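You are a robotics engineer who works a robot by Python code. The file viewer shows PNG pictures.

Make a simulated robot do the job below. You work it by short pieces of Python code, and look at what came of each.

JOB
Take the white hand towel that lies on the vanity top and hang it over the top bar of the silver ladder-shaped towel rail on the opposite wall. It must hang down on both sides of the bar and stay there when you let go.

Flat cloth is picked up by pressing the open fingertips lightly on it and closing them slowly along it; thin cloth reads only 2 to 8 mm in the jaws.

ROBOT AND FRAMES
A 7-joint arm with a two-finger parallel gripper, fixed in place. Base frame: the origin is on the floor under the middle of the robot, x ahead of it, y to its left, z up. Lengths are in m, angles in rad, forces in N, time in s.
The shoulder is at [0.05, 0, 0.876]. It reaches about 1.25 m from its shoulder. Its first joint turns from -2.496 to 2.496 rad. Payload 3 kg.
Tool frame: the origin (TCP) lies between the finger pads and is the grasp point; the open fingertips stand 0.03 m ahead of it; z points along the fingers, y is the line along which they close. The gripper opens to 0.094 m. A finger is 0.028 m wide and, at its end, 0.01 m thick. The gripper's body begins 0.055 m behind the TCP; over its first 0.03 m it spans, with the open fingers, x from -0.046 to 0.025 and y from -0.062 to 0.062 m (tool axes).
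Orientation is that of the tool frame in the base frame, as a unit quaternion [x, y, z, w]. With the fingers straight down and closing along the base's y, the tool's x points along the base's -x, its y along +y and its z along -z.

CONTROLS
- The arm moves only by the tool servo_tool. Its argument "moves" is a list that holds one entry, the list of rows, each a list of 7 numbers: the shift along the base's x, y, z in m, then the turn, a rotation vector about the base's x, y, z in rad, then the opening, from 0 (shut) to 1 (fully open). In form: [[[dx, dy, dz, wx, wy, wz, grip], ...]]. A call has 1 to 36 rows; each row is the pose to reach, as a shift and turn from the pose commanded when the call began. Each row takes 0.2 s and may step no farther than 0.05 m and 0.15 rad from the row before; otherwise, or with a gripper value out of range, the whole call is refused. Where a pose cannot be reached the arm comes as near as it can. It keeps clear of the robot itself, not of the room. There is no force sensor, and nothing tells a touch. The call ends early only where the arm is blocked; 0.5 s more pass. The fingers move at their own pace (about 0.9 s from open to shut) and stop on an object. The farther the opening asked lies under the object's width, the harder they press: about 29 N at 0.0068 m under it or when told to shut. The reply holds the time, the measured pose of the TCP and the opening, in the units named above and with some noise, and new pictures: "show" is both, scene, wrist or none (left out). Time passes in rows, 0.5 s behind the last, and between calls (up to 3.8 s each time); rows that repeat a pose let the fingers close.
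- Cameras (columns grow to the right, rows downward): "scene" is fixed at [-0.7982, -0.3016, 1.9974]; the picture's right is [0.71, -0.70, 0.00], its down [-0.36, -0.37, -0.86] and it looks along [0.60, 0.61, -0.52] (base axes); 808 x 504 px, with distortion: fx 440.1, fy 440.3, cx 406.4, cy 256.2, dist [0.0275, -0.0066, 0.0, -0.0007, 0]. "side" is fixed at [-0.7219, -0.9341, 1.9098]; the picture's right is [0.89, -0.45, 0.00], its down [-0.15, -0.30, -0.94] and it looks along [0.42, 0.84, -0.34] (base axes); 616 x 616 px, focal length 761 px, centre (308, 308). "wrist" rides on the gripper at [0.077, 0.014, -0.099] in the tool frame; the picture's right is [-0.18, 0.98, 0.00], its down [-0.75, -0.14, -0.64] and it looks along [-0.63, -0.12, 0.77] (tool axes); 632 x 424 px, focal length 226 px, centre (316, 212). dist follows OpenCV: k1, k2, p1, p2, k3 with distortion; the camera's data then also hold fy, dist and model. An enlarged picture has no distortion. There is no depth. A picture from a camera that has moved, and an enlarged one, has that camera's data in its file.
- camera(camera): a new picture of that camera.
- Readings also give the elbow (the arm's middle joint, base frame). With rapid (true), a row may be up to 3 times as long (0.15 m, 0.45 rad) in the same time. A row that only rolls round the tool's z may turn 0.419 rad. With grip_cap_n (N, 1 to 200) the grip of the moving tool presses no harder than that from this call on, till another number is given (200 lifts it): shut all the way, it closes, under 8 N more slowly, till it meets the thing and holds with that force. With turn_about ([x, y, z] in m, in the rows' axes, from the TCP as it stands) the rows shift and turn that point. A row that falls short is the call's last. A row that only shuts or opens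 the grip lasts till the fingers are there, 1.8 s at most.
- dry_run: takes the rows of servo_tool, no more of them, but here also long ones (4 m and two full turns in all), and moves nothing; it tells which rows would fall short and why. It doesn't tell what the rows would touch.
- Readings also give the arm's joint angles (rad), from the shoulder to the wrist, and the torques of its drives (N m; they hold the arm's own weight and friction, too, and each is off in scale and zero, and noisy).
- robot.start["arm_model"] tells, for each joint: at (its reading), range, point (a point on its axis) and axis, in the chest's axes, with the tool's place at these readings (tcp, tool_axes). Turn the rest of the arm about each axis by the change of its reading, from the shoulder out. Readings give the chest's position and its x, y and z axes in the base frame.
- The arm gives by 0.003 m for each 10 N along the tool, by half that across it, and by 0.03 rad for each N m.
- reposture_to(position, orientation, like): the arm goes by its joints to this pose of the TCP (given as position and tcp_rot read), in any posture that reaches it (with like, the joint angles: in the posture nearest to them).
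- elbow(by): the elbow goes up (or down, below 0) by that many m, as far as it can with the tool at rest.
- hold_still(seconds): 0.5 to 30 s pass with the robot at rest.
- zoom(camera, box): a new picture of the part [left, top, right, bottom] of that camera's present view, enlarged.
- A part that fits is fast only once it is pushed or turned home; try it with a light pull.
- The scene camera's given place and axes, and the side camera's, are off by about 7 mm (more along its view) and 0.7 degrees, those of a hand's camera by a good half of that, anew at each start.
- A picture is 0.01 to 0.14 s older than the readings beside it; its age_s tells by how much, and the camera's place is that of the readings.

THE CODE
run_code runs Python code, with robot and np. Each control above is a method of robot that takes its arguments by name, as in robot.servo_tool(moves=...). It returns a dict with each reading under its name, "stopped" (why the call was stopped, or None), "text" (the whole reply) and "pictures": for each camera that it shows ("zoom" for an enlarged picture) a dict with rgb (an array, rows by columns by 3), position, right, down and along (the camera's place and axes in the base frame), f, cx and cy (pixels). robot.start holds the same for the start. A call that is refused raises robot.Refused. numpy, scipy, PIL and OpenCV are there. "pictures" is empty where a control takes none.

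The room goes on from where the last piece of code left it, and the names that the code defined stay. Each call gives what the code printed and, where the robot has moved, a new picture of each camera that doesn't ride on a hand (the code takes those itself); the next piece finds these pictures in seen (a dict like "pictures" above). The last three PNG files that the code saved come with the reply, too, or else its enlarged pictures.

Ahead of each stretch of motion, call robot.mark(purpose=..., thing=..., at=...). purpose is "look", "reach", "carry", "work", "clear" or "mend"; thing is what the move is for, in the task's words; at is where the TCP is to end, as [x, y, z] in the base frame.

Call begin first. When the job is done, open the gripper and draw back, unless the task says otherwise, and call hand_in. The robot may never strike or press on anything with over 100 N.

Request:
begin()

```text
The code runs in /workdir/runs/start0.
time_s: 0.0
position: [0.3531, 0.2176, 1.1874]
tcp_rot: [0.0, 1.0, 0.0, 0.0]
grip_width: 0.0937
joint angles: [-0.621, -0.042, -0.003, 0.463, 0.005, 0.473, 0.62]
joint torques: [1.48, -9.53, 0.11, -4.49, 0.04, -0.23, -0.01]
elbow: [0.1478, 0.0734, 1.5285]
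chest position: [0.0007, 0.0001, 0.9611]
chest axes: [[1.0, 0.0, 0.0], [0.0, 1.0, 0.0], [0.0, 0.0, 1.0]]
at 0 s; pictures: scene, side
```

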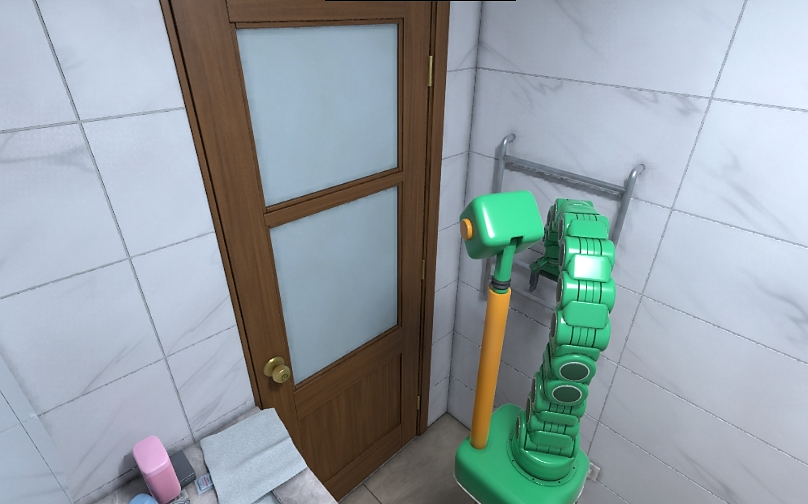

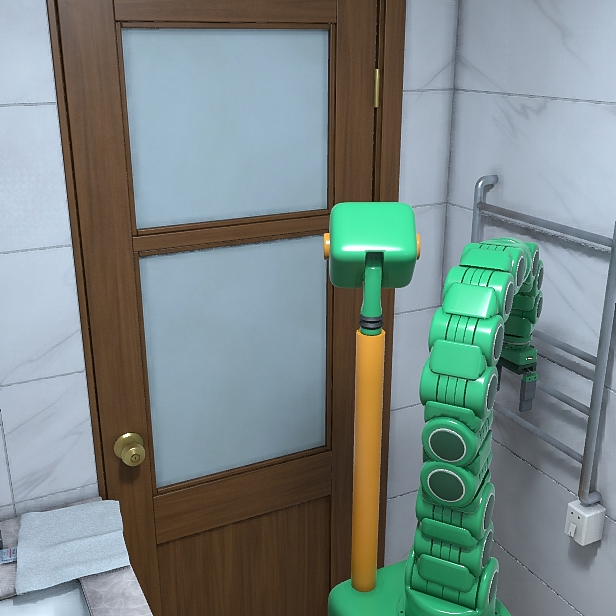

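```python
import json
s=robot.start
for k,v in s.items():
    if k=='pictures':
        for c,p in v.items():
            print(c,{a:(b if a!='rgb' else b.shape) for a,b in p.items()})
    else: print(k,v)
from PIL import Image
def sv(r,name,key='zoom'):
    Image.fromarray(r['pictures'][key]['rgb']).save(name)
    return r['pictures'][key]
z1=sv(robot.zoom(camera='scene',box=[120,370,350,504]),'z1.png')
z2=sv(robot.zoom(camera='side',box=[0,460,170,616]),'z2.png')
z3=sv(robot.zoom(camera='scene',box=[440,110,700,330]),'z3.png')
print({a:(b if a!='rgb' else b.shape) for a,b in z1.items()})
```

```text
stopped None
text time_s: 0.0
position: [0.3531, 0.2176, 1.1874]
tcp_rot: [0.0, 1.0, 0.0, 0.0]
grip_width: 0.0937
joint angles: [-0.621, -0.042, -0.003, 0.463, 0.005, 0.473, 0.62]
joint torques: [1.48, -9.53, 0.11, -4.49, 0.04, -0.23, -0.01]
elbow: [0.1478, 0.0734, 1.5285]
chest position: [0.0007, 0.0001, 0.9611]
chest axes: [[1.0, 0.0, 0.0], [0.0, 1.0, 0.0], [0.0, 0.0, 1.0]]
time_s 0.0
position [0.3531, 0.2176, 1.1874]
tcp_rot [0.0, 1.0, 0.0, 0.0]
grip_width 0.0937
joint angles [-0.621, -0.042, -0.003, 0.463, 0.005, 0.473, 0.62]
joint torques [1.48, -9.53, 0.11, -4.49, 0.04, -0.23, -0.01]
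elbow [0.1478, 0.0734, 1.5285]
chest position [0.0007, 0.0001, 0.9611]
chest axes [[1.0, 0.0, 0.0], [0.0, 1.0, 0.0], [0.0, 0.0, 1.0]]
scene {'position': array([-0.7982, -0.3016,  1.9974]), 'right': array([ 0.7134, -0.7008,  0.    ]), 'down': array([-0.362 , -0.3685, -0.8562]), 'along': array([ 0.6   ,  0.6108, -0.5166]), 'f': 440.1, 'cx': 406.4, 'cy': 256.2, 'fy': 440.3, 'dist': array([ 0.0275, -0.0066,  0.    , -0.0007,  0.    ]), 'model': 'radial', 'age_s': 0.127, 'rgb': (504, 808, 3)}
wrist {'position': array([0.2775, 0.2345, 1.2867]), 'right': array([ 1.830e-01,  9.831e-01, -2.000e-04]), 'down': array([ 0.7539, -0.1403,  0.6418]), 'along': array([ 0.631 , -0.1175, -0.7669]), 'f': 226.1, 'cx': 316.0, 'cy': 212.0, 'age_s': 0.105, 'rgb': (424, 632, 3)}
side {'position': array([-0.7219, -0.9341,  1.9098]), 'right': array([ 0.8933, -0.4495,  0.    ]), 'down': array([-0.151 , -0.3   , -0.9419]), 'along': array([ 0.4234,  0.8414, -0.3359]), 'f': 761.1, 'cx': 308.0, 'cy': 308.0, 'age_s': 0.114, 'rgb': (616, 616, 3)}
arm_model {'at': [-0.62116, -0.04241, -0.00297, 0.46269, 0.00593, 0.47264, 0.61942], 'range': [[-2.46091, 2.46091], [-0.41888, 0.64577], [-0.62832, 0.62832], [-0.29671, 0.64577], [-2.86234, 2.86234], [-0.68068, 0.68068], [-3.00197, 3.00197]], 'point': [[0.05, 0.0, -0.0848], [0.0415, -0.0061, 0.1635], [0.0245, -0.018, 0.3258], [0.1483, 0.0722, 0.5663], [0.2141, 0.1191, 0.5538], [0.354, 0.2189, 0.4225], [0.354, 0.2189, 0.3625]], 'axis': [[0.0, 0.0, -1.0], [-1.7459, 2.4396, 0.0], [1.6133, 1.1545, 0.2535], [-2.3254, 3.2545, -0.0231], [0.8046, 0.5738, -0.1525], [-1.7419, 2.4425, 0.0002], [0.0, 0.0, -1.0]], 'slides': [False, False, False, False, False, False, False], 'tcp': [0.354, 0.2189, 0.2275], 'tool_axes': [[-1.0, -0.0001, 0.0], [-0.0001, 1.0, 0.0], [0.0, 0.0, -1.0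]]}
{'position': array([-0.7982, -0.3016,  1.9974]), 'right': array([ 0.7134, -0.7008,  0.    ]), 'down': array([-0.362 , -0.3685, -0.8562]), 'along': array([ 0.6   ,  0.6108, -0.5166]), 'f': 1566.9, 'cx': 1006.5, 'cy': -383.9, 'age_s': 0.127, 'rgb': (507, 808, 3)}
at 0 s; pictures: z1.png, z2.png, z3.png
```

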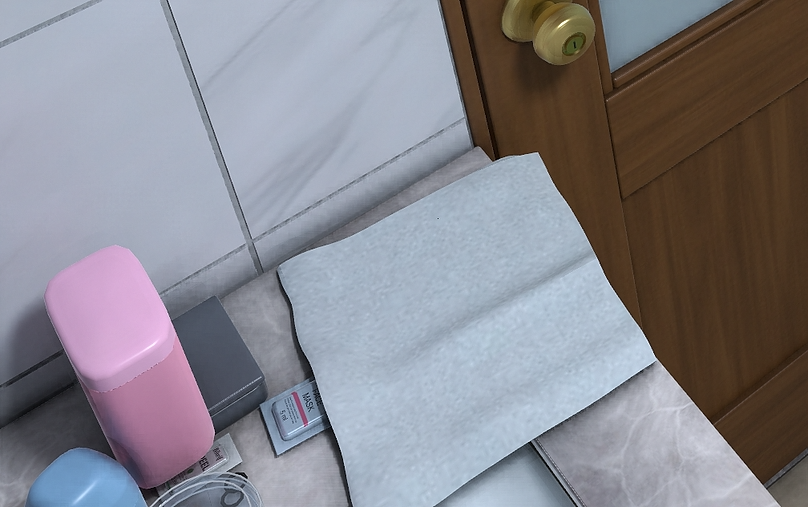

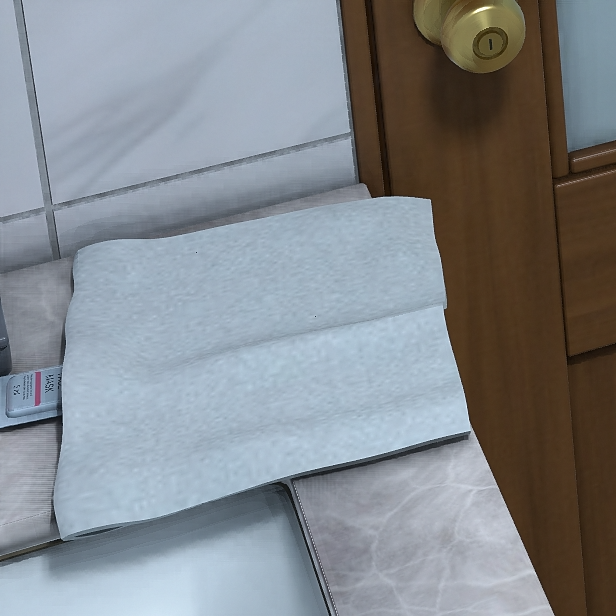

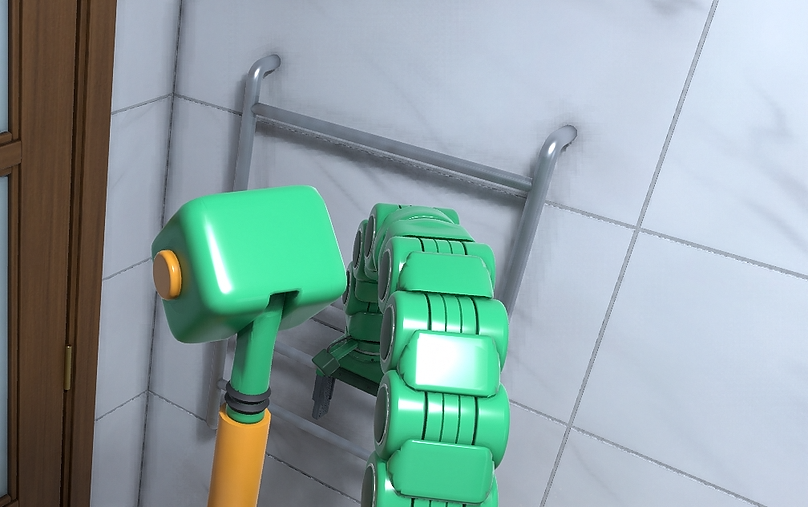

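```python
Image.fromarray(s['pictures']['wrist']['rgb']).resize((1264,848),Image.LANCZOS).save('w0.png')
z4=sv(robot.zoom(camera='side',box=[440,150,616,350]),'z4.png')
z5=sv(robot.zoom(camera='side',box=[440,340,616,560]),'z5.png')
```

```text
at 0 s; pictures: w0.png, z4.png, z5.png
```

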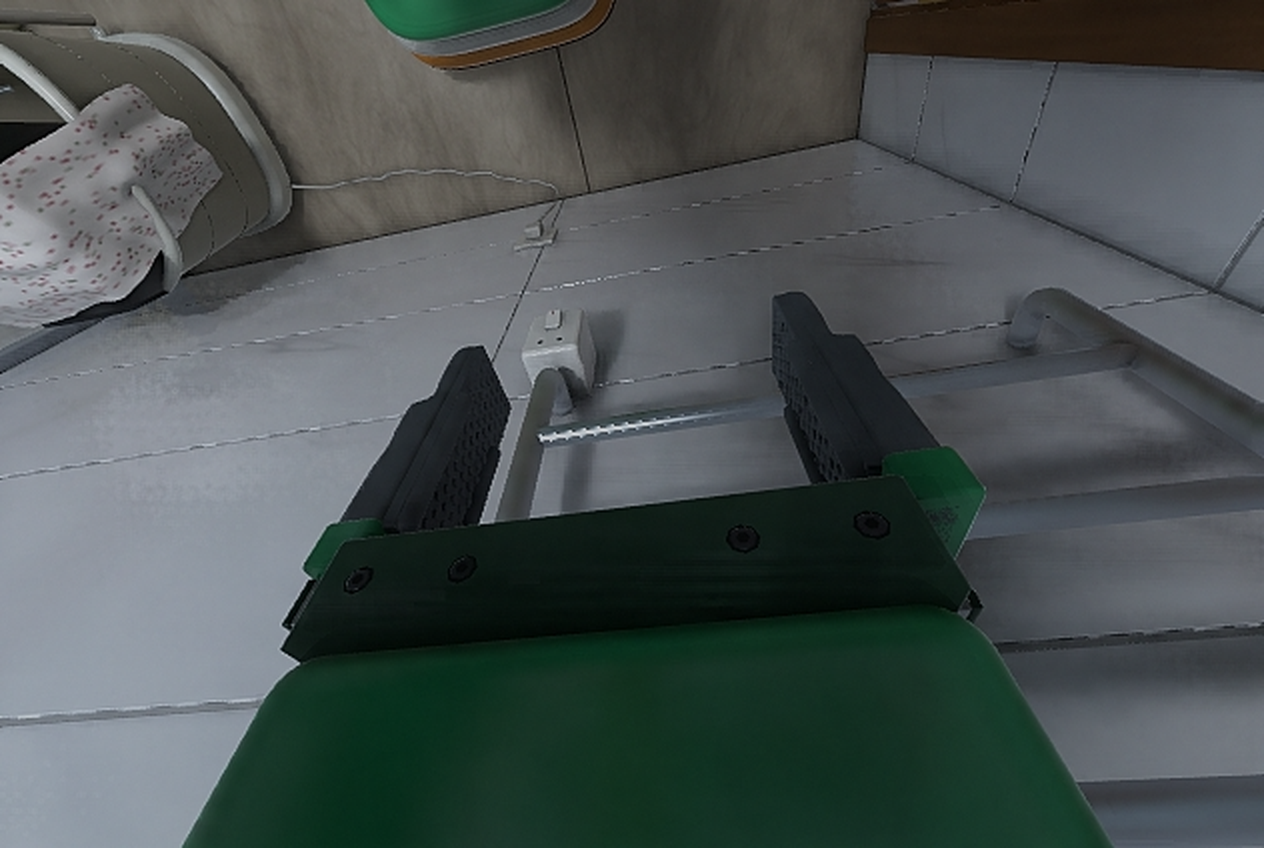

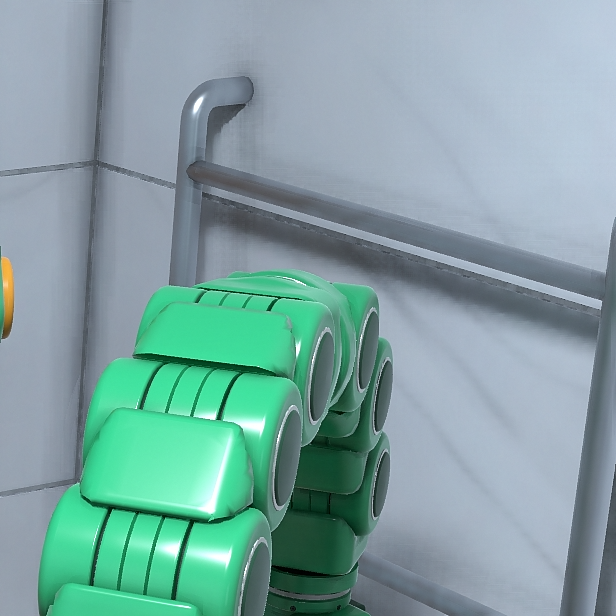

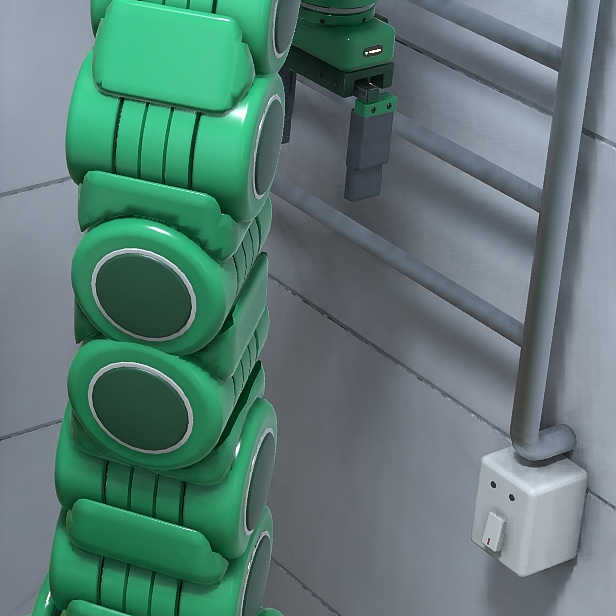

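```python
import cv2
def ray(p,uv):
    u,v=uv
    if 'dist' in p and p.get('dist') is not None:
        K=np.array([[p['f'],0,p['cx']],[0,p.get('fy',p['f']),p['cy']],[0,0,1]])
        x,y=cv2.undistortPoints(np.array([[[u,v]]],float),K,np.array(p['dist'],float))[0,0]
    else:
        x=(u-p['cx'])/p['f']; y=(v-p['cy'])/p['f']
    d=np.array(p['along'])+x*np.array(p['right'])+y*np.array(p['down'])
    return np.array(p['position'],float),d/np.linalg.norm(d)
def tri(*obs):
    A=np.zeros((3,3));b=np.zeros(3);R=[]
    for p,uv in obs:
        o,d=ray(p,uv);M=np.eye(3)-np.outer(d,d);A+=M;b+=M@o;R.append((o,M))
    X=np.linalg.solve(A,b)
    return X.round(4),[round(float(np.linalg.norm(M@(X-o))),4) for o,M in R]
def onplane(p,uv,ax,val):
    o,d=ray(p,uv);t=(val-o[ax])/d[ax];return (o+t*d).round(4)
def proj(p,X):
    v=np.array(X)-np.array(p['position']);z=v@p['along'];x=v@p['right']/z;y=v@p['down']/z
    if p.get('dist') is not None:
        k1,k2,p1,p2,k3=p['dist'];r2=x*x+y*y;f=1+k1*r2+k2*r2*r2
        x,y=x*f+2*p1*x*y+p2*(r2+2*x*x),y*f+p1*(r2+2*y*y)+2*p2*x*y
    return np.array([p['cx']+p['f']*x,p['cy']+p.get('fy',p['f'])*y])
print('bar L',tri((z3,(251,109)),(z4,(190,170))))
print('bar R',tri((z3,(538,188)),(z4,(617,290))))
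print('mount L',tri((z3,(274,62)),(z4,(245,90))))
print('towel far R',tri((z1,(539,153)),(z2,(431,199))))
print('towel near R',tri((z1,(656,360)),(z2,(470,431))))
print('towel far L',tri((z1,(278,266)),(z2,(77,250))))
print('towel ridge R',tri((z1,(596,256)),(z2,(444,307))))
print('vanity corner',tri((z1,(479,147)),(z2,(364,183))))
print('sink corner',tri((z1,(534,440)),(z2,(292,480))))
print('knob',tri((z1,(574,45)),(z2,(490,44))))
w0=s['pictures']['wrist']
print('box switch',tri((w0,(553/2,319/2)),(z5,(493,532))))
print('bottom bar R',tri((w0,(530/2,438/2)),(z5,(535,338))))
print('tcp proj',proj(z5,[0.3531, 0.2176-0.052, 1.1874-0.03]))
```

```text
bar L (array([0.4601, 0.5082, 1.5174]), [0.0085, 0.0085])
bar R (array([0.4659, 0.0891, 1.5174]), [0.0096, 0.0096])
mount L (array([0.5125, 0.5121, 1.5756]), [0.0083, 0.0083])
towel far R (array([-0.4233,  0.6814,  0.8504]), [0.0022, 0.0022])
towel near R (array([-0.4603,  0.4372,  0.848 ]), [0.0033, 0.0033])
towel far L (array([-0.641 ,  0.7328,  0.8473]), [0.0013, 0.0013])
towel ridge R (array([-0.4479,  0.5428,  0.8624]), [0.0026, 0.0026])
vanity corner (array([-0.457 ,  0.7317,  0.8434]), [0.0019, 0.0019])
sink corner (array([-0.5614,  0.452 ,  0.8391]), [0.0037, 0.0037])
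knob (array([-0.3781,  0.6665,  0.9646]), [0.0019, 0.0019])
box switch (array([0.4825, 0.1104, 0.8431]), [0.0003, 0.0003])
bottom bar R (array([0.4985, 0.1108, 1.0193]), [0.0013, 0.0013])
tcp proj [361.62372921 192.82931665]
at 0 s; pictures: none, as the robot has not moved
```

```python
z6=sv(robot.zoom(camera='side',box=[5,545,85,616]),'z6.png')
z7=sv(robot.zoom(camera='side',box=[70,490,160,590]),'z7.png')
z8=sv(robot.zoom(camera='scene',box=[180,400,320,504]),'z8.png')
```

```text
at 0 s; pictures: z6.png, z7.png, z8.png
```

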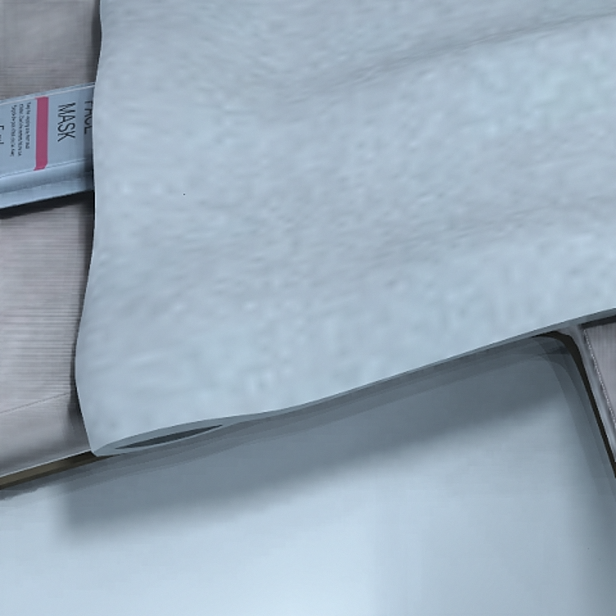

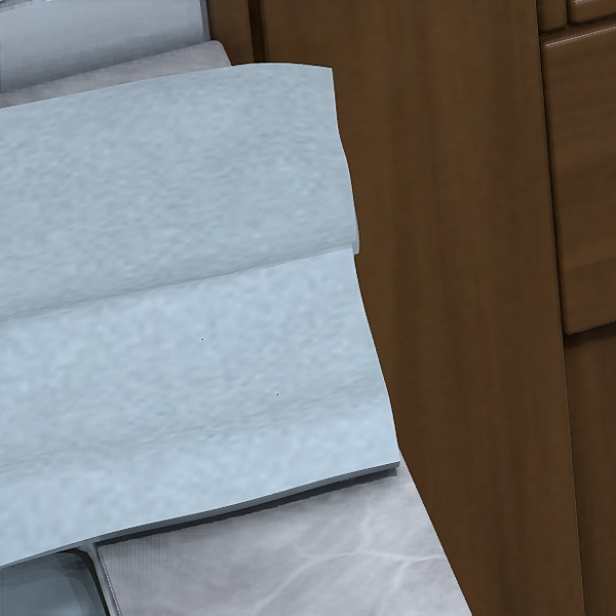

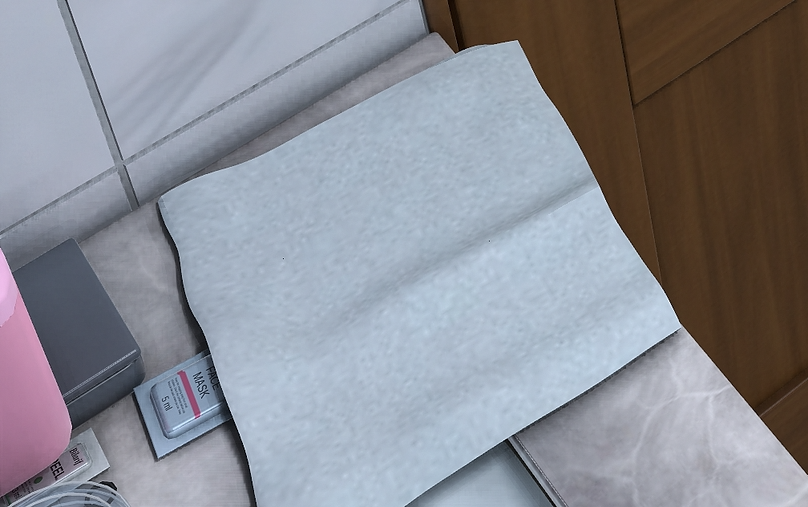

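```python
from scipy.spatial.transform import Rotation as Rot
sc=s['pictures']['scene']; sd=s['pictures']['side']
print('head',tri((sc,(503,222)),(sd,(372,243))))
print('neck',tri((sc,(500,288)),(sd,(371,328))))
print('pole foot',tri((sc,(479,443)),(sd,(364,585))))
print('near L corner',onplane(z2,(63,540),2,0.846))
for uv in [(479,147),(660,365),(778,505)]: print('van edge sc',onplane(z1,uv,2,0.842))
for uv in [(364,183),(473,428),(552,614)]: print('van edge sd',onplane(z2,uv,2,0.842))
for uv in [(539,153),(570,210),(596,256),(625,315),(656,360)]: print('free edge',onplane(z1,uv,2,0.85))
print('sachet',[onplane(z1,uv,2,0.843) for uv in [(259,404),(275,457),(313,380),(328,428)]])
print('pink top',onplane(z1,(110,310),1,0.60))
print('wrist floor',[onplane(w0,np.array(uv)/2,2,0) for uv in [(857,139),(590,192),(190,275),(868,50)]])
def Rtool(z,y):
    z=np.array(z,float);z/=np.linalg.norm(z);y=np.array(y,float);y-=z*(y@z);y/=np.linalg.norm(y)
    return Rot.from_matrix(np.c_[np.cross(y,z),y,z])
P=np.array(s['position']);Rc=Rot.from_quat(s['tcp_rot'])
def dry(poses,g=1):
    rows=[list(np.array(p)-P)+list((R*Rc.inv()).as_rotvec())+[g] for p,R in poses]
    try:
        r=robot.dry_run(moves=[[[float(v) for v in row] for row in rows]]);return r
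    except robot.Refused as e: return {'text':'REFUSED '+str(e)}
r=dry([([0.1,0.45,1.15],Rot.from_euler('z',0.7)*Rc),([-0.3,0.5,1.1],Rot.from_euler('z',1.3)*Rc),([-0.5,0.56,0.9],Rot.from_euler('z',1.45)*Rc)])
print(r)
```

```text
head (array([-0.0474,  0.1622,  1.5698]), [0.0028, 0.0028])
neck (array([-0.063 ,  0.1366,  1.4199]), [0.0067, 0.0067])
pole foot (array([-0.0615,  0.1389,  0.8644]), [0.007, 0.007])
near L corner [-0.6828  0.4511  0.846 ]
van edge sc [-0.4585  0.7323  0.842 ]
van edge sc [-0.4622  0.4343  0.842 ]
van edge sc [-0.4632  0.2793  0.842 ]
van edge sd [-0.4547  0.735   0.842 ]
van edge sd [-0.4532  0.4484  0.842 ]
van edge sd [-0.454   0.2764  0.842 ]
free edge [-0.4255  0.681   0.85  ]
free edge [-0.438   0.6074  0.85  ]
free edge [-0.4468  0.5513  0.85  ]
free edge [-0.46    0.4864  0.85  ]
free edge [-0.4644  0.435   0.85  ]
sachet [array([-0.7036,  0.6245,  0.843 ]), array([-0.7122,  0.5738,  0.843 ]), array([-0.665 ,  0.6146,  0.843 ]), array([-0.6738,  0.568 ,  0.843 ])]
pink top [-0.7647  0.6     1.0457]
wrist floor [array([0.5487, 0.7398, 0.    ]), array([0.5442, 0.0739, 0.    ]), array([ 0.5455, -1.1233,  0.    ]), array([0.3796, 0.7417, 0.    ])]
{'stopped': None, 'text': "would fall short: row 2, 3 (row 2: the arm would meet the robot's body; short by 0.111 m and 0.175 rad; another posture of the arm reaches the last pose)", 'would fall short': "row 2, 3 (row 2: the arm would meet the robot's body; short by 0.111 m and 0.175 rad; another posture of the arm reaches the last pose)", 'pictures': {}}
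at 0 s; pictures: scene, side
```

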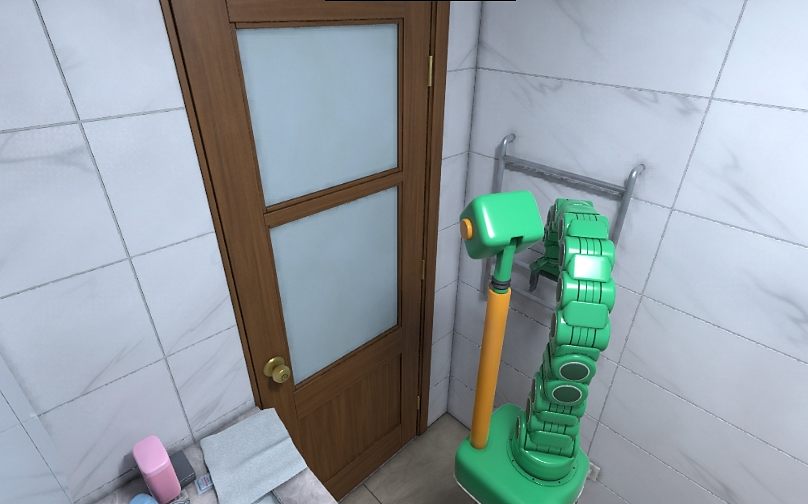

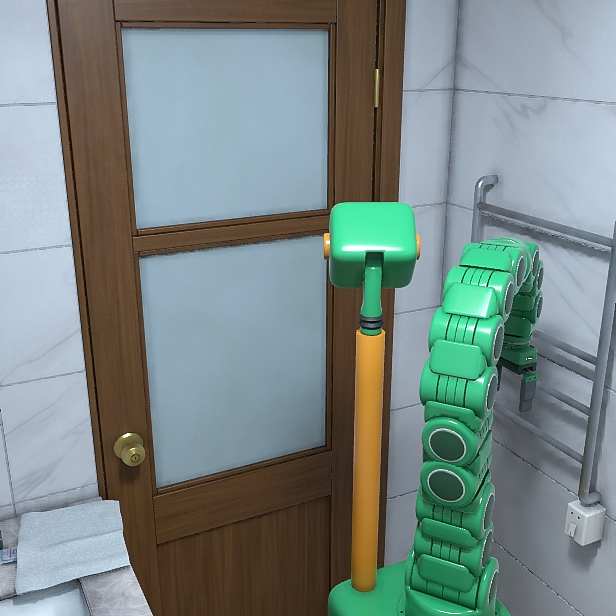

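```python
from scipy.optimize import minimize, least_squares
rng_=np.array(s['arm_model']['range'])
def rx(a): c,s_=np.cos(a),np.sin(a);return np.array([[1,0,0],[0,c,-s_],[0,s_,c]])
def ry(a): c,s_=np.cos(a),np.sin(a);return np.array([[c,0,s_],[0,1,0],[-s_,0,c]])
def rz(a): c,s_=np.cos(a),np.sin(a);return np.array([[c,-s_,0],[s_,c,0],[0,0,1]])
D=0.0819
def fk(q):
    p=np.array([0.05,0,0.8763]);R=rz(-q[0]);pts=[p]
    p=p+R[:,2]*0.085;pts.append(p)
    for i in range(3): R=R@ry(q[1]);p=p+R[:,2]*D;pts.append(p)
    for i in range(2): R=R@rx(q[2]);p=p+R[:,2]*D;pts.append(p)
    for i in range(4): R=R@ry(q[3]);p=p+R[:,2]*D;pts.append(p)
    R=R@rz(q[4]);p=p+R[:,2]*0.069;pts.append(p)
    for i in range(2): R=R@ry(q[5]);p=p+R[:,2]*D;pts.append(p)
    R=R@ry(q[5]);p=p+R[:,2]*0.06;pts.append(p)
    R=R@rz(q[6]);p=p+R[:,2]*0.135;pts.append(p)
    return p,R,np.array(pts)
q0=np.array(s['arm_model']['at'])
p,R,pts=fk(q0);print(p,R.round(3));print((pts-[0,0,0.9611]).round(4))
zh=sv(robot.zoom(camera='side',box=[300,180,450,350]),'zh.png')
zh2=sv(robot.zoom(camera='scene',box=[440,175,570,300]),'zh2.png')
```

```text
[0.35420818 0.21908354 1.18910936] [[-1. -0.  0.]
 [-0.  1.  0.]
 [-0.  0. -1.]]
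[[ 5.000e-02  0.000e+00 -8.480e-02]
 [ 5.000e-02  0.000e+00  2.000e-04]
 [ 4.720e-02 -2.000e-03  8.200e-02]
 [ 4.150e-02 -6.100e-03  1.636e-01]
 [ 3.310e-02 -1.210e-02  2.449e-01]
 [ 2.450e-02 -1.800e-02  3.261e-01]
 [ 1.580e-02 -2.360e-02  4.073e-01]
 [ 3.740e-02 -7.600e-03  4.847e-01]
 [ 8.490e-02  2.680e-02  5.418e-01]
 [ 1.483e-01  7.230e-02  5.668e-01]
 [ 2.142e-01  1.193e-01  5.544e-01]
 [ 2.698e-01  1.589e-01  5.439e-01]
 [ 3.238e-01  1.974e-01  4.959e-01]
 [ 3.542e-01  2.191e-01  4.230e-01]
 [ 3.542e-01  2.191e-01  3.630e-01]
 [ 3.542e-01  2.191e-01  2.280e-01]]
at 0 s; pictures: zh.png, zh2.png
```

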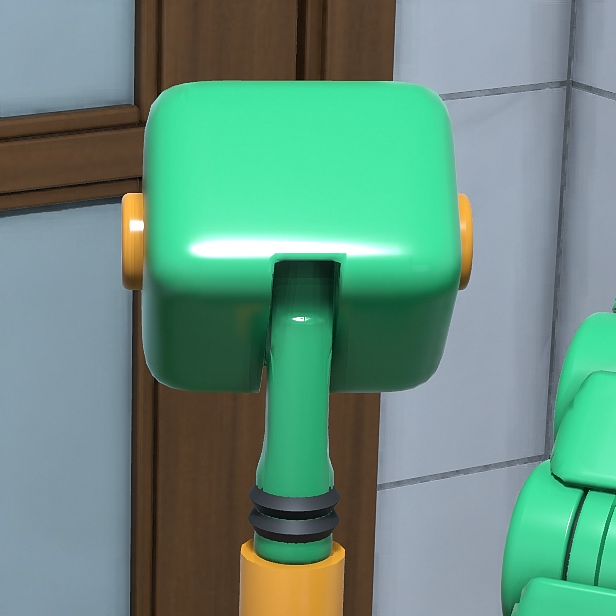

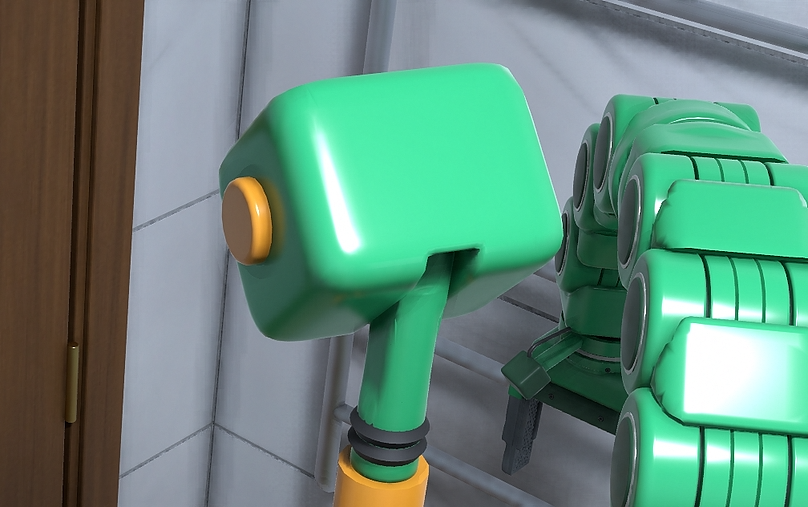

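```python
POLE=np.array([-0.06,0.14]);HEAD=np.array([-0.05,0.16,1.57])
def dense(pts,n=3):
    return np.concatenate([np.linspace(pts[i],pts[i+1],n,endpoint=False) for i in range(len(pts)-1)])
def clear(q,parts=False):
    p,R,pts=fk(q);X=dense(pts[1:]);r=0.065
    dz=np.maximum(X[:,2]-1.5,0)
    pole=np.sqrt(((X[:,:2]-POLE)**2).sum(1)+dz**2).min()-0.025-r
    head=np.linalg.norm(X-HEAD,axis=1).min()-0.11-r
    Y=X[:-3]
    room=min((0.74-Y[:,1]).min()-r,(0.546-Y[:,0]).min()-r)
    return (round(pole,3),round(head,3),round(room,3)) if parts else min(pole,head,room)
def ik(p,Rt,qi,w=0.0,cl=0.04):
    Rt=Rt.as_matrix()
    def f(q):
        pp,R,_=fk(q)
        return np.r_[(pp-p)*10,Rot.from_matrix(R@Rt.T).as_rotvec()*3,w*(q-qi),max(0,cl-clear(q))*1.0]
    r=least_squares(f,np.clip(qi,rng_[:,0]+1e-4,rng_[:,1]-1e-4),bounds=(rng_[:,0],rng_[:,1]),max_nfev=80)
    e=f(r.x)
    return r.x,np.linalg.norm(e[:3])/10,np.linalg.norm(e[3:6])/3
rs=np.random.default_rng(0)
def sols(p,Rt,n=25):
    out=[]
    for i in range(n):
        q,ep,er=ik(np.array(p),Rt,rs.uniform(rng_[:,0],rng_[:,1]))
        if ep<0.003 and er<0.02: out.append(q)
    out.sort(key=lambda q:q[0])
    for q in out: print(q.round(2),clear(q,True))
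    return out
nrm=np.array([0.988,-0.155,0])
print('top');a=sols([-0.49,0.565,0.875],Rtool([0,0,-1],nrm))
print('edge');b=sols([-0.43,0.565,0.85],Rtool(-nrm,[0,0,1]))
```

```text
top
[-2.46  0.36  0.09  0.19 -0.09  0.43 -2.24] (np.float64(-0.053), np.float64(0.203), np.float64(0.11))
[-2.46  0.36  0.09  0.19 -0.09  0.43 -2.24] (np.float64(-0.053), np.float64(0.203), np.float64(0.11))
[-2.46  0.36  0.09  0.19 -0.09  0.43 -2.24] (np.float64(-0.053), np.float64(0.203), np.float64(0.11))
[ 0.16 -0.4  -0.44 -0.07  2.86  0.51 -2.4 ] (np.float64(0.032), np.float64(0.26), np.float64(0.11))
[ 1.48 -0.4   0.45 -0.07 -2.86  0.51 -2.04] (np.float64(0.005), np.float64(0.246), np.float64(0.111))
[ 1.48 -0.4   0.45 -0.07 -2.86  0.51 -2.04] (np.float64(0.005), np.float64(0.246), np.float64(0.111))
[ 1.48 -0.4   0.45 -0.07 -2.86  0.51 -2.04] (np.float64(0.005), np.float64(0.246), np.float64(0.111))
[ 1.48 -0.4   0.45 -0.07 -2.86  0.51 -2.04] (np.float64(0.005), np.float64(0.246), np.float64(0.111))
[ 1.52 -0.42  0.47 -0.04  0.25 -0.53  1.13] (np.float64(0.013), np.float64(0.259), np.float64(0.11))
[ 1.52 -0.42  0.47 -0.04  0.25 -0.53  1.13] (np.float64(0.013), np.float64(0.259), np.float64(0.11))
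edge
[-2.46  0.35  0.63  0.39 -1.84 -0.38  1.84] (np.float64(-0.07), np.float64(0.22), np.float64(0.134))
[-1.58  0.34 -0.48  0.46  2.66  0.57 -1.15] (np.float64(0.007), np.float64(0.2), np.float64(0.134))
[-1.58  0.34 -0.48  0.46 -0.48 -0.57  1.99] (np.float64(0.007), np.float64(0.2), np.float64(0.134))
[-1.58  0.34 -0.48  0.46  2.66  0.57 -1.15] (np.float64(0.007), np.float64(0.2), np.float64(0.134))
[-1.58  0.34 -0.48  0.46 -0.48 -0.57  1.99] (np.float64(0.007), np.float64(0.2), np.float64(0.134))
[-1.58  0.34 -0.48  0.46 -0.48 -0.57  1.99] (np.float64(0.007), np.float64(0.2), np.float64(0.134))
[-1.58  0.34 -0.48  0.46 -0.48 -0.57  1.99] (np.float64(0.007), np.float64(0.2), np.float64(0.134))
[-1.58  0.34 -0.48  0.46  2.66  0.57 -1.15] (np.float64(0.007), np.float64(0.2), np.float64(0.134))
at 0 s; pictures: none, as the robot has not moved
```

```python
import time
def ik1(p,Rt,qi,fix=0):
    Rm=Rt.as_matrix();idx=[i for i in range(7) if i!=fix]
    def f(x):
        q=qi.copy();q[idx]=x;pp,R,_=fk(q)
        return np.r_[(pp-p)*10,(R-Rm).ravel()*2]
    r=least_squares(f,np.clip(qi,rng_[:,0]+1e-4,rng_[:,1]-1e-4)[idx],bounds=(rng_[idx,0],rng_[idx,1]),max_nfev=40)
    q=qi.copy();q[idx]=r.x
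    return q,np.linalg.norm(r.fun)
def scan(p,Rt,q1s,n=8):
    for q1 in q1s:
        got=[]
        for i in range(n):
            qi=rs.uniform(rng_[:,0],rng_[:,1]);qi[0]=q1
            q,e=ik1(np.array(p),Rt,qi)
            if e<0.02 and not any(np.abs(q[:4]-g[:4]).max()<0.02 for g in got):
                got.append(q);print('  ',q.round(2),[float(v) for v in clear(q,True)])
t=time.time()
print('top');scan([-0.49,0.565,0.875],Rtool([0,0,-1],nrm),np.arange(-2.4,2.41,0.2))
print(time.time()-t)
```

```text
top
   [-2.4   0.36  0.05  0.19 -0.05  0.43 -2.23] [-0.062, 0.201, 0.11]
   [-2.2   0.36 -0.1   0.19  0.1   0.43 -2.21] [-0.086, 0.199, 0.11]
   [-2.    0.37 -0.24  0.16  0.22  0.45 -2.17] [-0.054, 0.206, 0.11]
   [-1.8   0.38 -0.37  0.12 -2.86 -0.48  1.03] [-0.02, 0.223, 0.11]
   [-1.6   0.43 -0.48  0.03  0.23  0.54 -2.  ] [0.016, 0.268, 0.11]
   [ 0.2  -0.39 -0.41 -0.09 -0.29 -0.5   0.77] [0.025, 0.25, 0.11]
   [ 0.4  -0.37 -0.29 -0.15 -0.25 -0.46  0.85] [-0.008, 0.22, 0.11]
   [ 0.6  -0.36 -0.15 -0.18 -0.15 -0.44  0.89] [-0.04, 0.206, 0.11]
   [ 0.8  -0.36 -0.01 -0.19 -0.01 -0.43  0.92] [-0.071, 0.2, 0.11]
   [ 1.   -0.36  0.14 -0.18  0.14 -0.44  0.94] [-0.077, 0.2, 0.11]
   [ 1.2  -0.37  0.28 -0.15  0.25 -0.46  0.98] [-0.044, 0.209, 0.11]
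   [ 1.4  -0.39  0.4  -0.1  -2.85  0.49 -2.08] [-0.01, 0.232, 0.11]
6.169005393981934
at 0 s; pictures: none, as the robot has not moved
```

```python
def Rdir(az,tilt,up=1):
    z=np.array([np.cos(az)*np.cos(tilt),np.sin(az)*np.cos(tilt),-np.sin(tilt)])
    return Rtool(z,[0,0,up]) if abs(tilt)<1.4 else Rtool(z,up*np.array([np.cos(az),np.sin(az),0]))
azT=np.radians(171)
for tilt in [10,20,30,45]:
    print('tilt',tilt);scan([-0.44,0.555,0.875],Rdir(azT,np.radians(tilt)),np.arange(-1.8,-0.9,0.1),n=6)
for z,tilt in [(1.79,0),(1.79,15),(1.65,0),(1.65,20)]:
    print('rail',z,tilt);scan([0.50,0.31,z],Rdir(0,np.radians(tilt)),np.arange(-1.2,0.1,0.3),n=6)
```

```text
tilt 10
   [-1.8   0.31 -0.25  0.49 -0.79 -0.48  1.94] [-0.026, 0.156, 0.144]
   [-1.7   0.29 -0.42  0.48  2.56  0.51 -1.07] [-0.027, 0.158, 0.144]
   [-1.6   0.28 -0.58  0.46  2.76  0.53 -0.93] [-0.039, 0.165, 0.144]
tilt 20
   [-1.8   0.28 -0.29  0.48 -0.83 -0.42  2.07] [-0.035, 0.138, 0.143]
   [-1.7   0.27 -0.45  0.47  2.48  0.45 -0.94] [-0.043, 0.143, 0.143]
   [-1.6   0.25 -0.59  0.45  2.65  0.47 -0.8 ] [-0.058, 0.151, 0.143]
tilt 30
   [-1.8   0.26 -0.32  0.46  2.2   0.37 -0.89] [-0.048, 0.126, 0.141]
   [-1.7   0.24 -0.47  0.45  2.34  0.39 -0.78] [-0.057, 0.132, 0.141]
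   [-1.6   0.23 -0.59  0.43  2.47  0.41 -0.66] [-0.069, 0.141, 0.141]
tilt 45
   [-1.8   0.24 -0.36  0.42  1.88  0.29 -0.52] [-0.058, 0.117, 0.137]
   [-1.7   0.23 -0.47  0.41  1.99  0.31 -0.44] [-0.066, 0.124, 0.137]
   [-1.6   0.21 -0.57  0.39  2.08  0.33 -0.37] [-0.072, 0.132, 0.137]
rail 1.79 0
   [-1.2   0.11  0.03  0.06  1.88 -0.44 -1.05] [0.066, 0.011, 0.136]
   [-0.9   0.11 -0.06  0.06  2.17 -0.45 -1.06] [0.081, 0.013, 0.136]
   [-0.6   0.21 -0.15 -0.13 -0.75  0.55  1.83] [0.088, 0.098, 0.136]
   [-0.6   0.11 -0.14  0.03  2.46 -0.46 -1.08] [0.088, 0.023, 0.136]
   [-0.3   0.12 -0.21 -0.03 -0.42  0.5   2.03] [0.088, 0.052, 0.136]
   [-0.3   0.15 -0.21 -0.08  2.68 -0.53 -1.16] [0.088, 0.079, 0.136]
rail 1.79 15
rail 1.65 0
   [-1.2  -0.02  0.05  0.32 -1.53  0.4   2.77] [0.088, 0.005, 0.136]
   [-0.9  -0.01 -0.08  0.31  1.99 -0.33 -0.43] [0.04, -0.041, 0.136]
   [-0.6  -0.03 -0.2   0.3   2.42 -0.28 -0.57] [-0.005, -0.073, 0.136]
   [-0.3  -0.05 -0.3   0.28 -0.23  0.25  2.35] [-0.036, -0.076, 0.136]
   [ 0.   -0.09 -0.38  0.26  0.28  0.25  2.1 ] [-0.057, -0.052, 0.136]
rail 1.65 20
   [-1.2   0.3   0.02 -0.25 -1.2   0.64  1.48] [0.063, 0.117, 0.127]
   [-1.2   0.04  0.04  0.18  2.02 -0.5  -0.83] [0.077, 0.002, 0.127]
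   [-0.9   0.05 -0.06  0.17 -0.79  0.48  2.26] [0.063, -0.016, 0.127]
   [-0.6   0.04 -0.15  0.16 -0.46  0.47  2.19] [0.049, -0.027, 0.127]
   [-0.3   0.02 -0.22  0.14 -0.13  0.47  2.13] [0.039, -0.03, 0.127]
   [ 0.   -0.   -0.28  0.12  0.19  0.47  2.07] [0.031, -0.029, 0.127]
at 0 s; pictures: none, as the robot has not moved
```

```python
from scipy.ndimage import map_coordinates, gaussian_filter, gaussian_filter1d
def trace(p,a,b,mode,w=4,n=40):
    g=gaussian_filter(p['rgb'].astype(float).mean(2),0.6)
    a=np.array(a,float);b=np.array(b,float);t=(b-a)/np.linalg.norm(b-a);nn=np.array([-t[1],t[0]])
    ss=np.arange(-w,w+.01,0.1);out=[]
    for c in np.linspace(a,b,n):
        pr=np.mean([map_coordinates(g,[(c+k*t)[1]+ss*nn[1],(c+k*t)[0]+ss*nn[0]],order=3,mode='nearest') for k in (-1,0,1)],0)
        i=np.argmin(pr) if mode=='d' else np.argmax(np.abs(np.gradient(pr)))
        if 3<i<len(ss)-4: out.append(c+ss[i]*nn)
    return np.array(out)
L={'scene':[(1,'d',[(482,68),(705,96)]),(1,'d',[(715,98),(804,110)]),(1,'d',[(676,209),(804,245)]),(1,'d',[(647,297),(804,355)]),(1,'d',[(620,374),(804,455)]),
 (2,'d',[(744,4),(617,368)]),(0,'d',[(3,132),(180,108)]),(0,'d',[(3,297),(210,234)]),(2,'d',[(37,4),(190,435)]),(0,'e',[(242,29),(393,24)]),(0,'e',[(268,205),(392,169)]),(0,'e',[(302,380),(392,326)]),(2,'e',[(160,4),(256,398)]),(2,'e',[(449,5),(429,420)])],
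 'side':[(1,'d',[(460,90),(612,102)]),(0,'e',[(126,28),(324,30)]),(0,'e',[(160,487),(322,446)]),(0,'e',[(140,229),(322,211)]),(2,'e',[(48,4),(98,490)]),(2,'e',[(405,4),(399,195)]),(2,'e',[(395,295),(388,555)]),(2,'e',[(122,34),(137,225)]),(2,'e',[(140,262),(156,482)]),(2,'e',[(328,36),(327,200)]),(2,'d',[(457,4),(446,270)])]}
TR={}
for c in L:
    p=s['pictures'][c];im=cv2.resize(p['rgb'],None,fx=2,fy=2,interpolation=cv2.INTER_CUBIC);TR[c]=[]
    for ax,m,(a,b) in L[c]:
        pts=trace(p,a,b,m)
        ds=np.array([ray(p,u)[1] for u in pts])
        for it in range(4):
            nv=np.linalg.svd(ds)[2][2];e=ds@nv*p['f'];k=np.abs(e)<max(0.3,1.5*np.std(e));ds=ds[k];pts=pts[k]
        TR[c].append((ax,ds));print(c,ax,len(ds),round(np.std(e),2),round(np.degrees(nv[ax]),2))
        for u in pts: cv2.circle(im,tuple((u*2+.5).astype(int)),2,(255,0,0),-1)
    Image.fromarray(im).save(c+'_l.png')
CR={}
for c in L:
    def f(w):
        Rm=Rot.from_rotvec(w).as_matrix();out=[]
        for ax,ds in TR[c]:
            d=ds@Rm.T;o=[i for i in range(3) if i!=ax];nv=np.zeros(3);nv[o]=np.linalg.svd(d[:,o])[2][1]
            nv*=np.sign(nv[o[np.argmax(np.abs(np.linalg.svd(ds[:,o])[2][1]))]]);out+=list(d@nv*s['pictures'][c]['f'])
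        return np.array(out)
    r=least_squares(f,np.zeros(3),loss='soft_l1',f_scale=0.3);CR[c]=r.x;print(c,np.degrees(r.x),np.std(r.fun),np.std(f(np.zeros(3))))
```

```text
scene 1 36 0.08 0.12
scene 1 35 0.14 -0.02
scene 1 40 0.09 0.26
scene 1 24 0.1 -0.46
scene 1 15 0.42 -0.84
scene 2 34 0.13 0.25
scene 0 25 0.14 0.59
scene 0 39 0.15 -0.99
scene 2 40 0.09 0.92
scene 0 39 0.12 0.85
scene 0 40 0.06 -0.99
scene 0 40 0.04 -0.97
scene 2 40 0.07 -0.88
scene 2 40 0.13 0.64
side 1 31 0.17 0.29
side 0 34 0.08 -0.13
side 0 40 0.05 0.0
side 0 40 0.07 0.01
side 2 40 0.12 -0.05
side 2 40 0.15 -0.06
side 2 36 0.16 -0.05
side 2 40 0.13 -0.05
side 2 40 0.12 -0.05
side 2 40 0.14 0.01
side 2 34 0.15 -0.05
scene [-0.06661442 -0.89753015  0.43019307] 0.12102997213151173 0.9127016858828222
side [ 0.2218693  -0.07751073 -0.15647952] 0.13824732997039677 0.16256253747424293
at 0 s; pictures: scene_l.png, side_l.png
```

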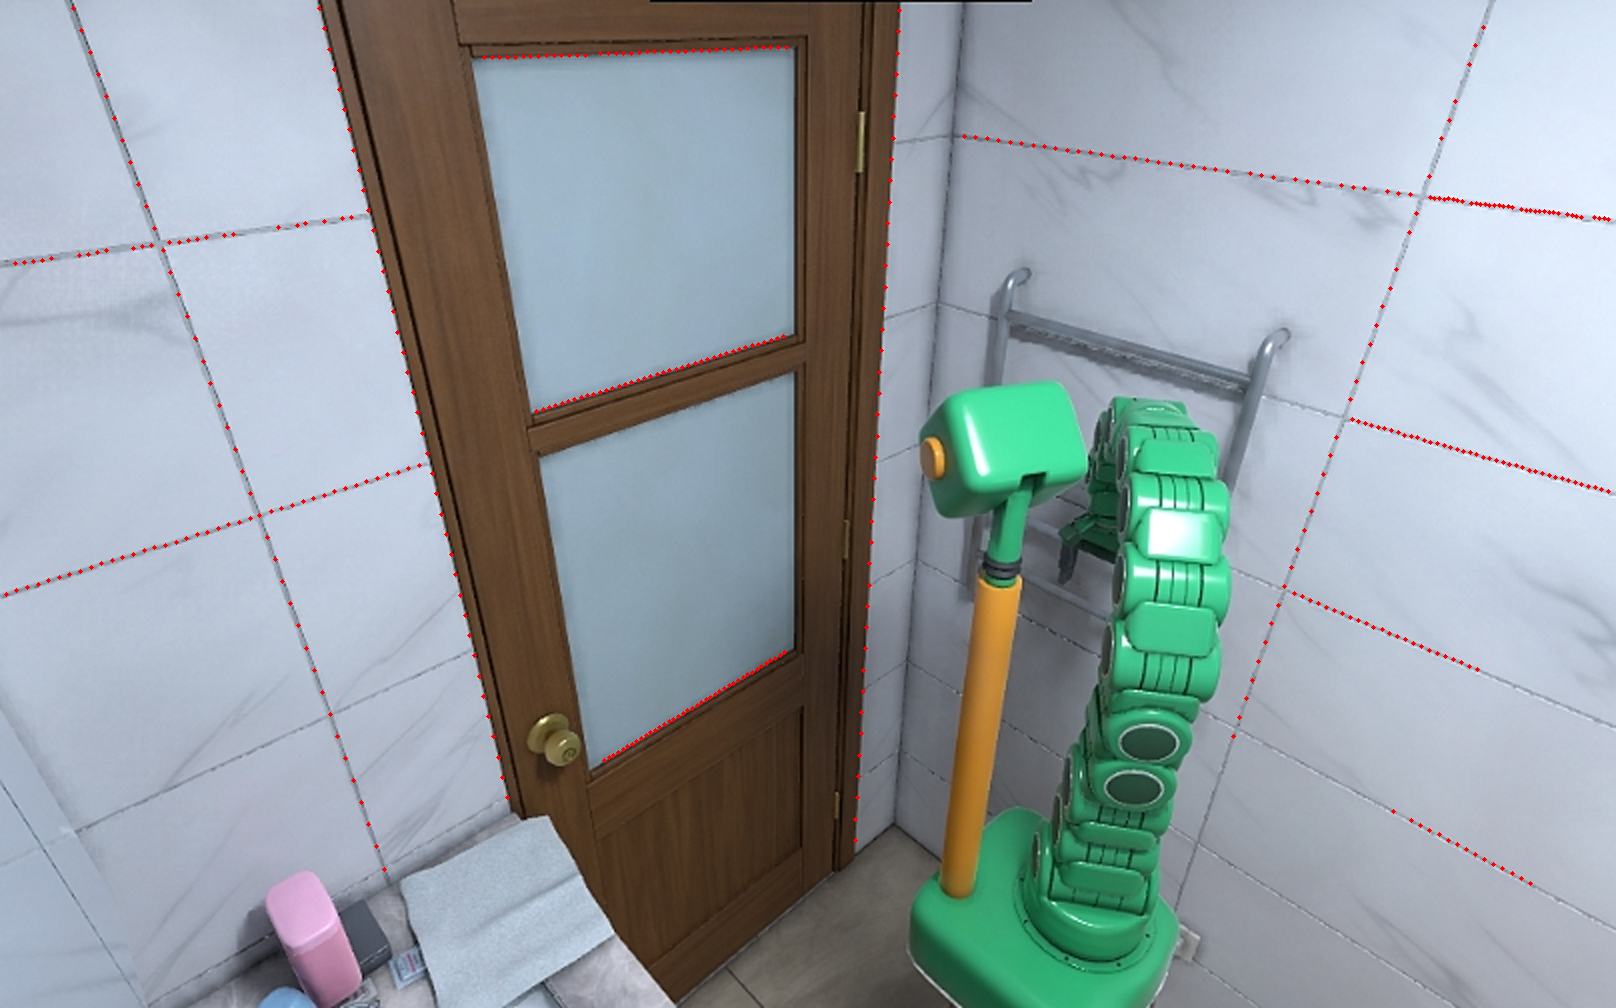

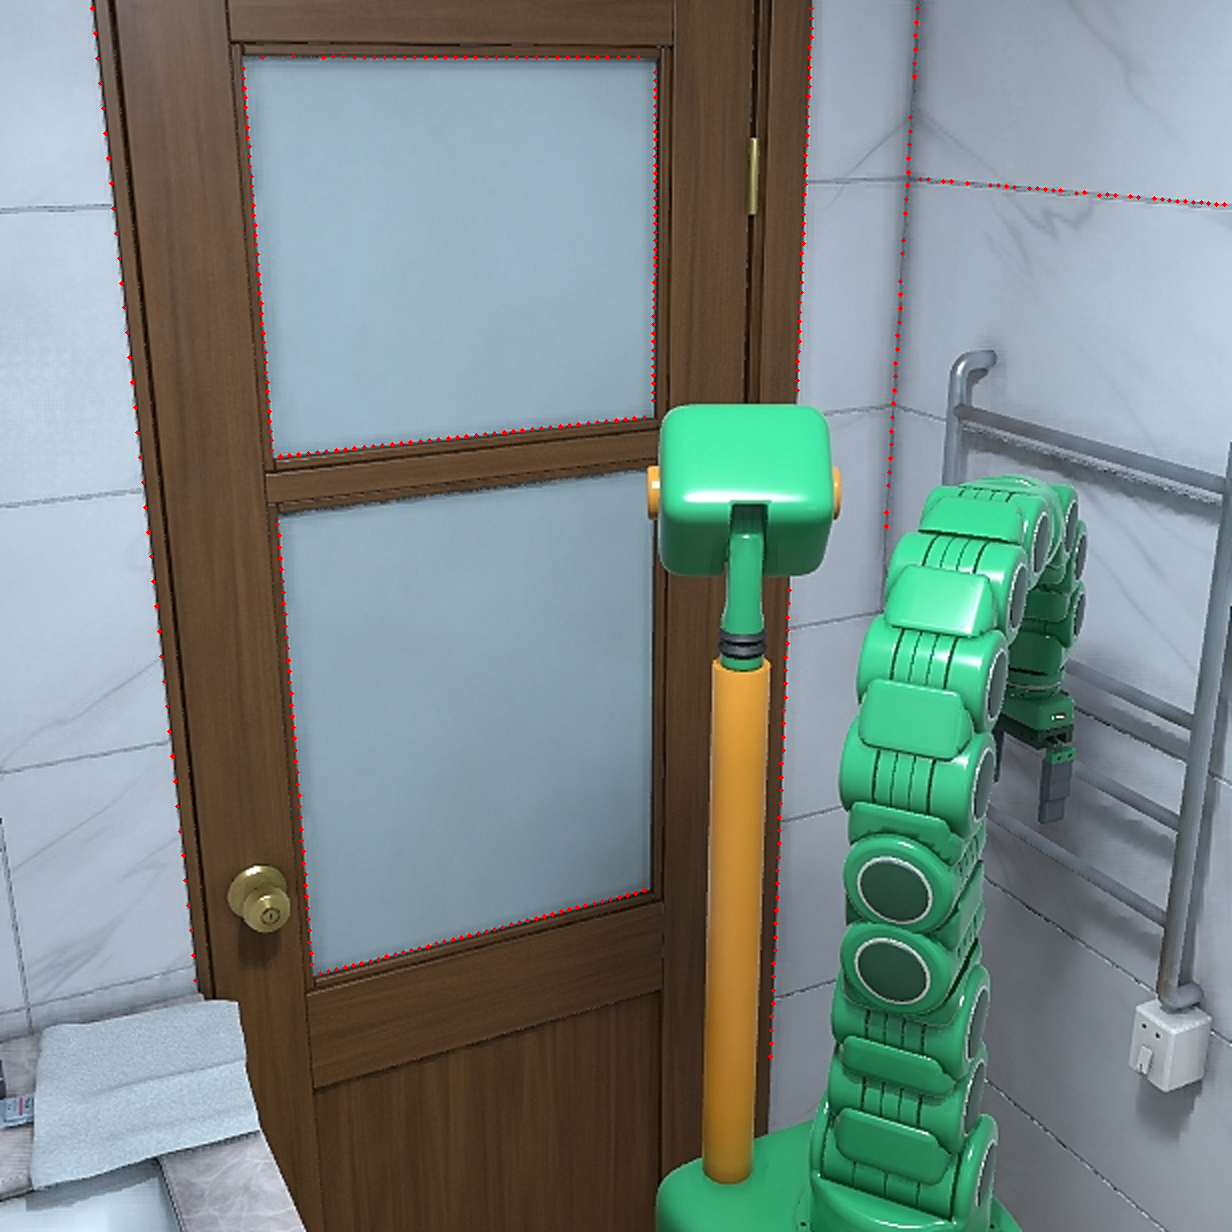

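```python
h=lambda u,v:((u-.5)/2,(v-.5)/2)
CAL={'scene':np.r_[CR['scene'],0,0,0],'side':np.r_[CR['side'],0,0,0]}
def cor(p,c,x=None):
    x=CAL[c] if x is None else x;Rm=Rot.from_rotvec(x[:3]).as_matrix();q=dict(p)
    for k in('right','down','along'): q[k]=Rm@np.array(p[k])
    q['position']=np.array(p['position'])+x[3:];return q
pairs=[((sc,h(474,58)),(sd,h(244,56))),((sc,h(955,134)),(sd,h(910,179))),((sc,h(938,303)),(sd,h(894,404))),
((z3,(251,109)),(z4,(190,170))),((z3,(274,62)),(z4,(245,90))),((z1,(539,153)),(z2,(431,199))),((z1,(656,360)),(z2,(470,431))),
((z1,(278,266)),(z2,(77,250))),((z1,(479,147)),(z2,(364,183))),((z1,(574,45)),(z2,(490,44))),((z8,(597,182)),(z7,(353,245))),((z8,(518,41)),(z7,(332,68))),((z8,(680,326)),(z7,(399,463))),((z8,(436,33)),(z7,(220,41)))]
_,_,pts0=fk(q0);axs=np.array([1.6133,1.1545,0.2535])/2
known=[('scene',sc,h(1150,743),lambda hw:pts0[5]-axs*hw),('scene',sc,h(1139,789),lambda hw:pts0[4]-axs*hw),('side',sd,h(893,885),lambda hw:pts0[5]-axs*hw),('side',sd,h(893,965),lambda hw:pts0[4]-axs*hw),
('side',z5,(362,199),lambda hw:np.array([0.3535,0.218-0.057,1.158])),('scene',zh2,(514,471),lambda hw:np.array([0.3535,0.218+0.049,1.158]))]
def miss(p,uv,X):
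    o,d=ray(p,uv);v=X-o;return v-d*(v@d)
def ba(x):
    C={'scene':x[:6],'side':x[6:12]};out=[]
    for c in C:
        Rm=Rot.from_rotvec(C[c][:3]).as_matrix()
        for ax,ds in TR[c]:
            d=ds@Rm.T;o=[i for i in range(3) if i!=ax];nv=np.zeros(3);nv[o]=np.linalg.svd(d[:,o])[2][1]
            nv*=np.sign(nv[o[np.argmax(np.abs(np.linalg.svd(ds[:,o])[2][1]))]]);out+=list(d@nv*s['pictures'][c]['f']/0.3)
        out+=list(C[c][:3]/0.012)+list(C[c][3:]/0.008)
    for (a,ua),(b,ub) in pairs:
        o1,d1=ray(cor(a,'scene',C['scene']),ua);o2,d2=ray(cor(b,'side',C['side']),ub);n_=np.cross(d1,d2)
        out.append((o1-o2)@n_/np.linalg.norm(n_)/0.002)
    for c,p,uv,fX in known: out+=list(miss(cor(p,c,C[c]),uv,fX(x[12]))/0.002)
    return np.array(out)
r=least_squares(ba,np.r_[CAL['scene'],CAL['side'],0.055],loss='soft_l1')
CAL={'scene':r.x[:6],'side':r.x[6:12]};print(np.degrees(r.x[:3]),r.x[3:6],np.degrees(r.x[6:9]),r.x[9:]);print(r.fun[-32:].round(1))
def T2(a,ua,b,ub): return tri((cor(a,'scene'),ua),(cor(b,'side'),ub))
for (a,ua),(b,ub) in pairs: print(ua,T2(a,ua,b,ub))
print('barR',T2(z3,(538,188),z4,(617,290)))
print('neck',T2(sc,h(999,579),sd,h(742,660)),'foot',T2(sc,h(957,887),sd,h(728,1172)),'ear',T2(zh2,(240,221),zh,(124,241)))
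```

```text
[-0.06744995 -0.89883494  0.41669838] [-0.00061083  0.00251815  0.00433676] [ 0.22749718 -0.07921495 -0.17298229] [ 0.00154442  0.00202331 -0.00477188  0.05208656]
[ 0.7  1.7 -1.  -0.7 -0.1  0.1  0.2 -0.1  0.1  0.1  0.2  0.1  0.4 -0.1
  0.2  0.   0.2 -0.4  2.4  0.3 -0.  -0.3 -0.4 -0.6  0.2 -0.4  0.   0.2
  0.2  1.  -1.8  0.1]
(236.75, 28.75) (array([-0.3021,  0.7507,  1.9303]), [0.0007, 0.0007])
(477.25, 66.75) (array([0.5562, 0.7368, 1.7854]), [0.0017, 0.0017])
(468.75, 151.25) (array([0.552 , 0.7378, 1.486 ]), [0.001, 0.001])
(251, 109) (array([0.5066, 0.5518, 1.5153]), [0.0007, 0.0007])
(274, 62) (array([0.5625, 0.5578, 1.5754]), [0.0001, 0.0001])
(539, 153) (array([-0.4119,  0.6937,  0.8488]), [0.0001, 0.0001])
(656, 360) (array([-0.4493,  0.4455,  0.8481]), [0.0002, 0.0002])
(278, 266) (array([-0.632 ,  0.7367,  0.8509]), [0.0001, 0.0001])
(479, 147) (array([-0.4462,  0.7432,  0.8425]), [0.0001, 0.0001])
(574, 45) (array([-0.3661,  0.683 ,  0.9607]), [0.0001, 0.0001])
(597, 182) (array([-0.4376,  0.5517,  0.8651]), [0.0002, 0.0002])
(518, 41) (array([-0.4116,  0.6963,  0.8468]), [0.0001, 0.0001])
(680, 326) (array([-0.4487,  0.4477,  0.8459]), [0.0004, 0.0004])
(436, 33) (array([-0.4454,  0.7456,  0.8403]), [0.0001, 0.0001])
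barR (array([0.5049, 0.1135, 1.5177]), [0.0001, 0.0001])
neck (array([-0.0433,  0.1563,  1.413 ]), [0.0014, 0.0014]) foot (array([-0.0429,  0.1541,  0.8563]), [0.0001, 0.0001]) ear (array([-0.0962,  0.2343,  1.557 ]), [0.0008, 0.0008])
at 0 s; pictures: none, as the robot has not moved
```

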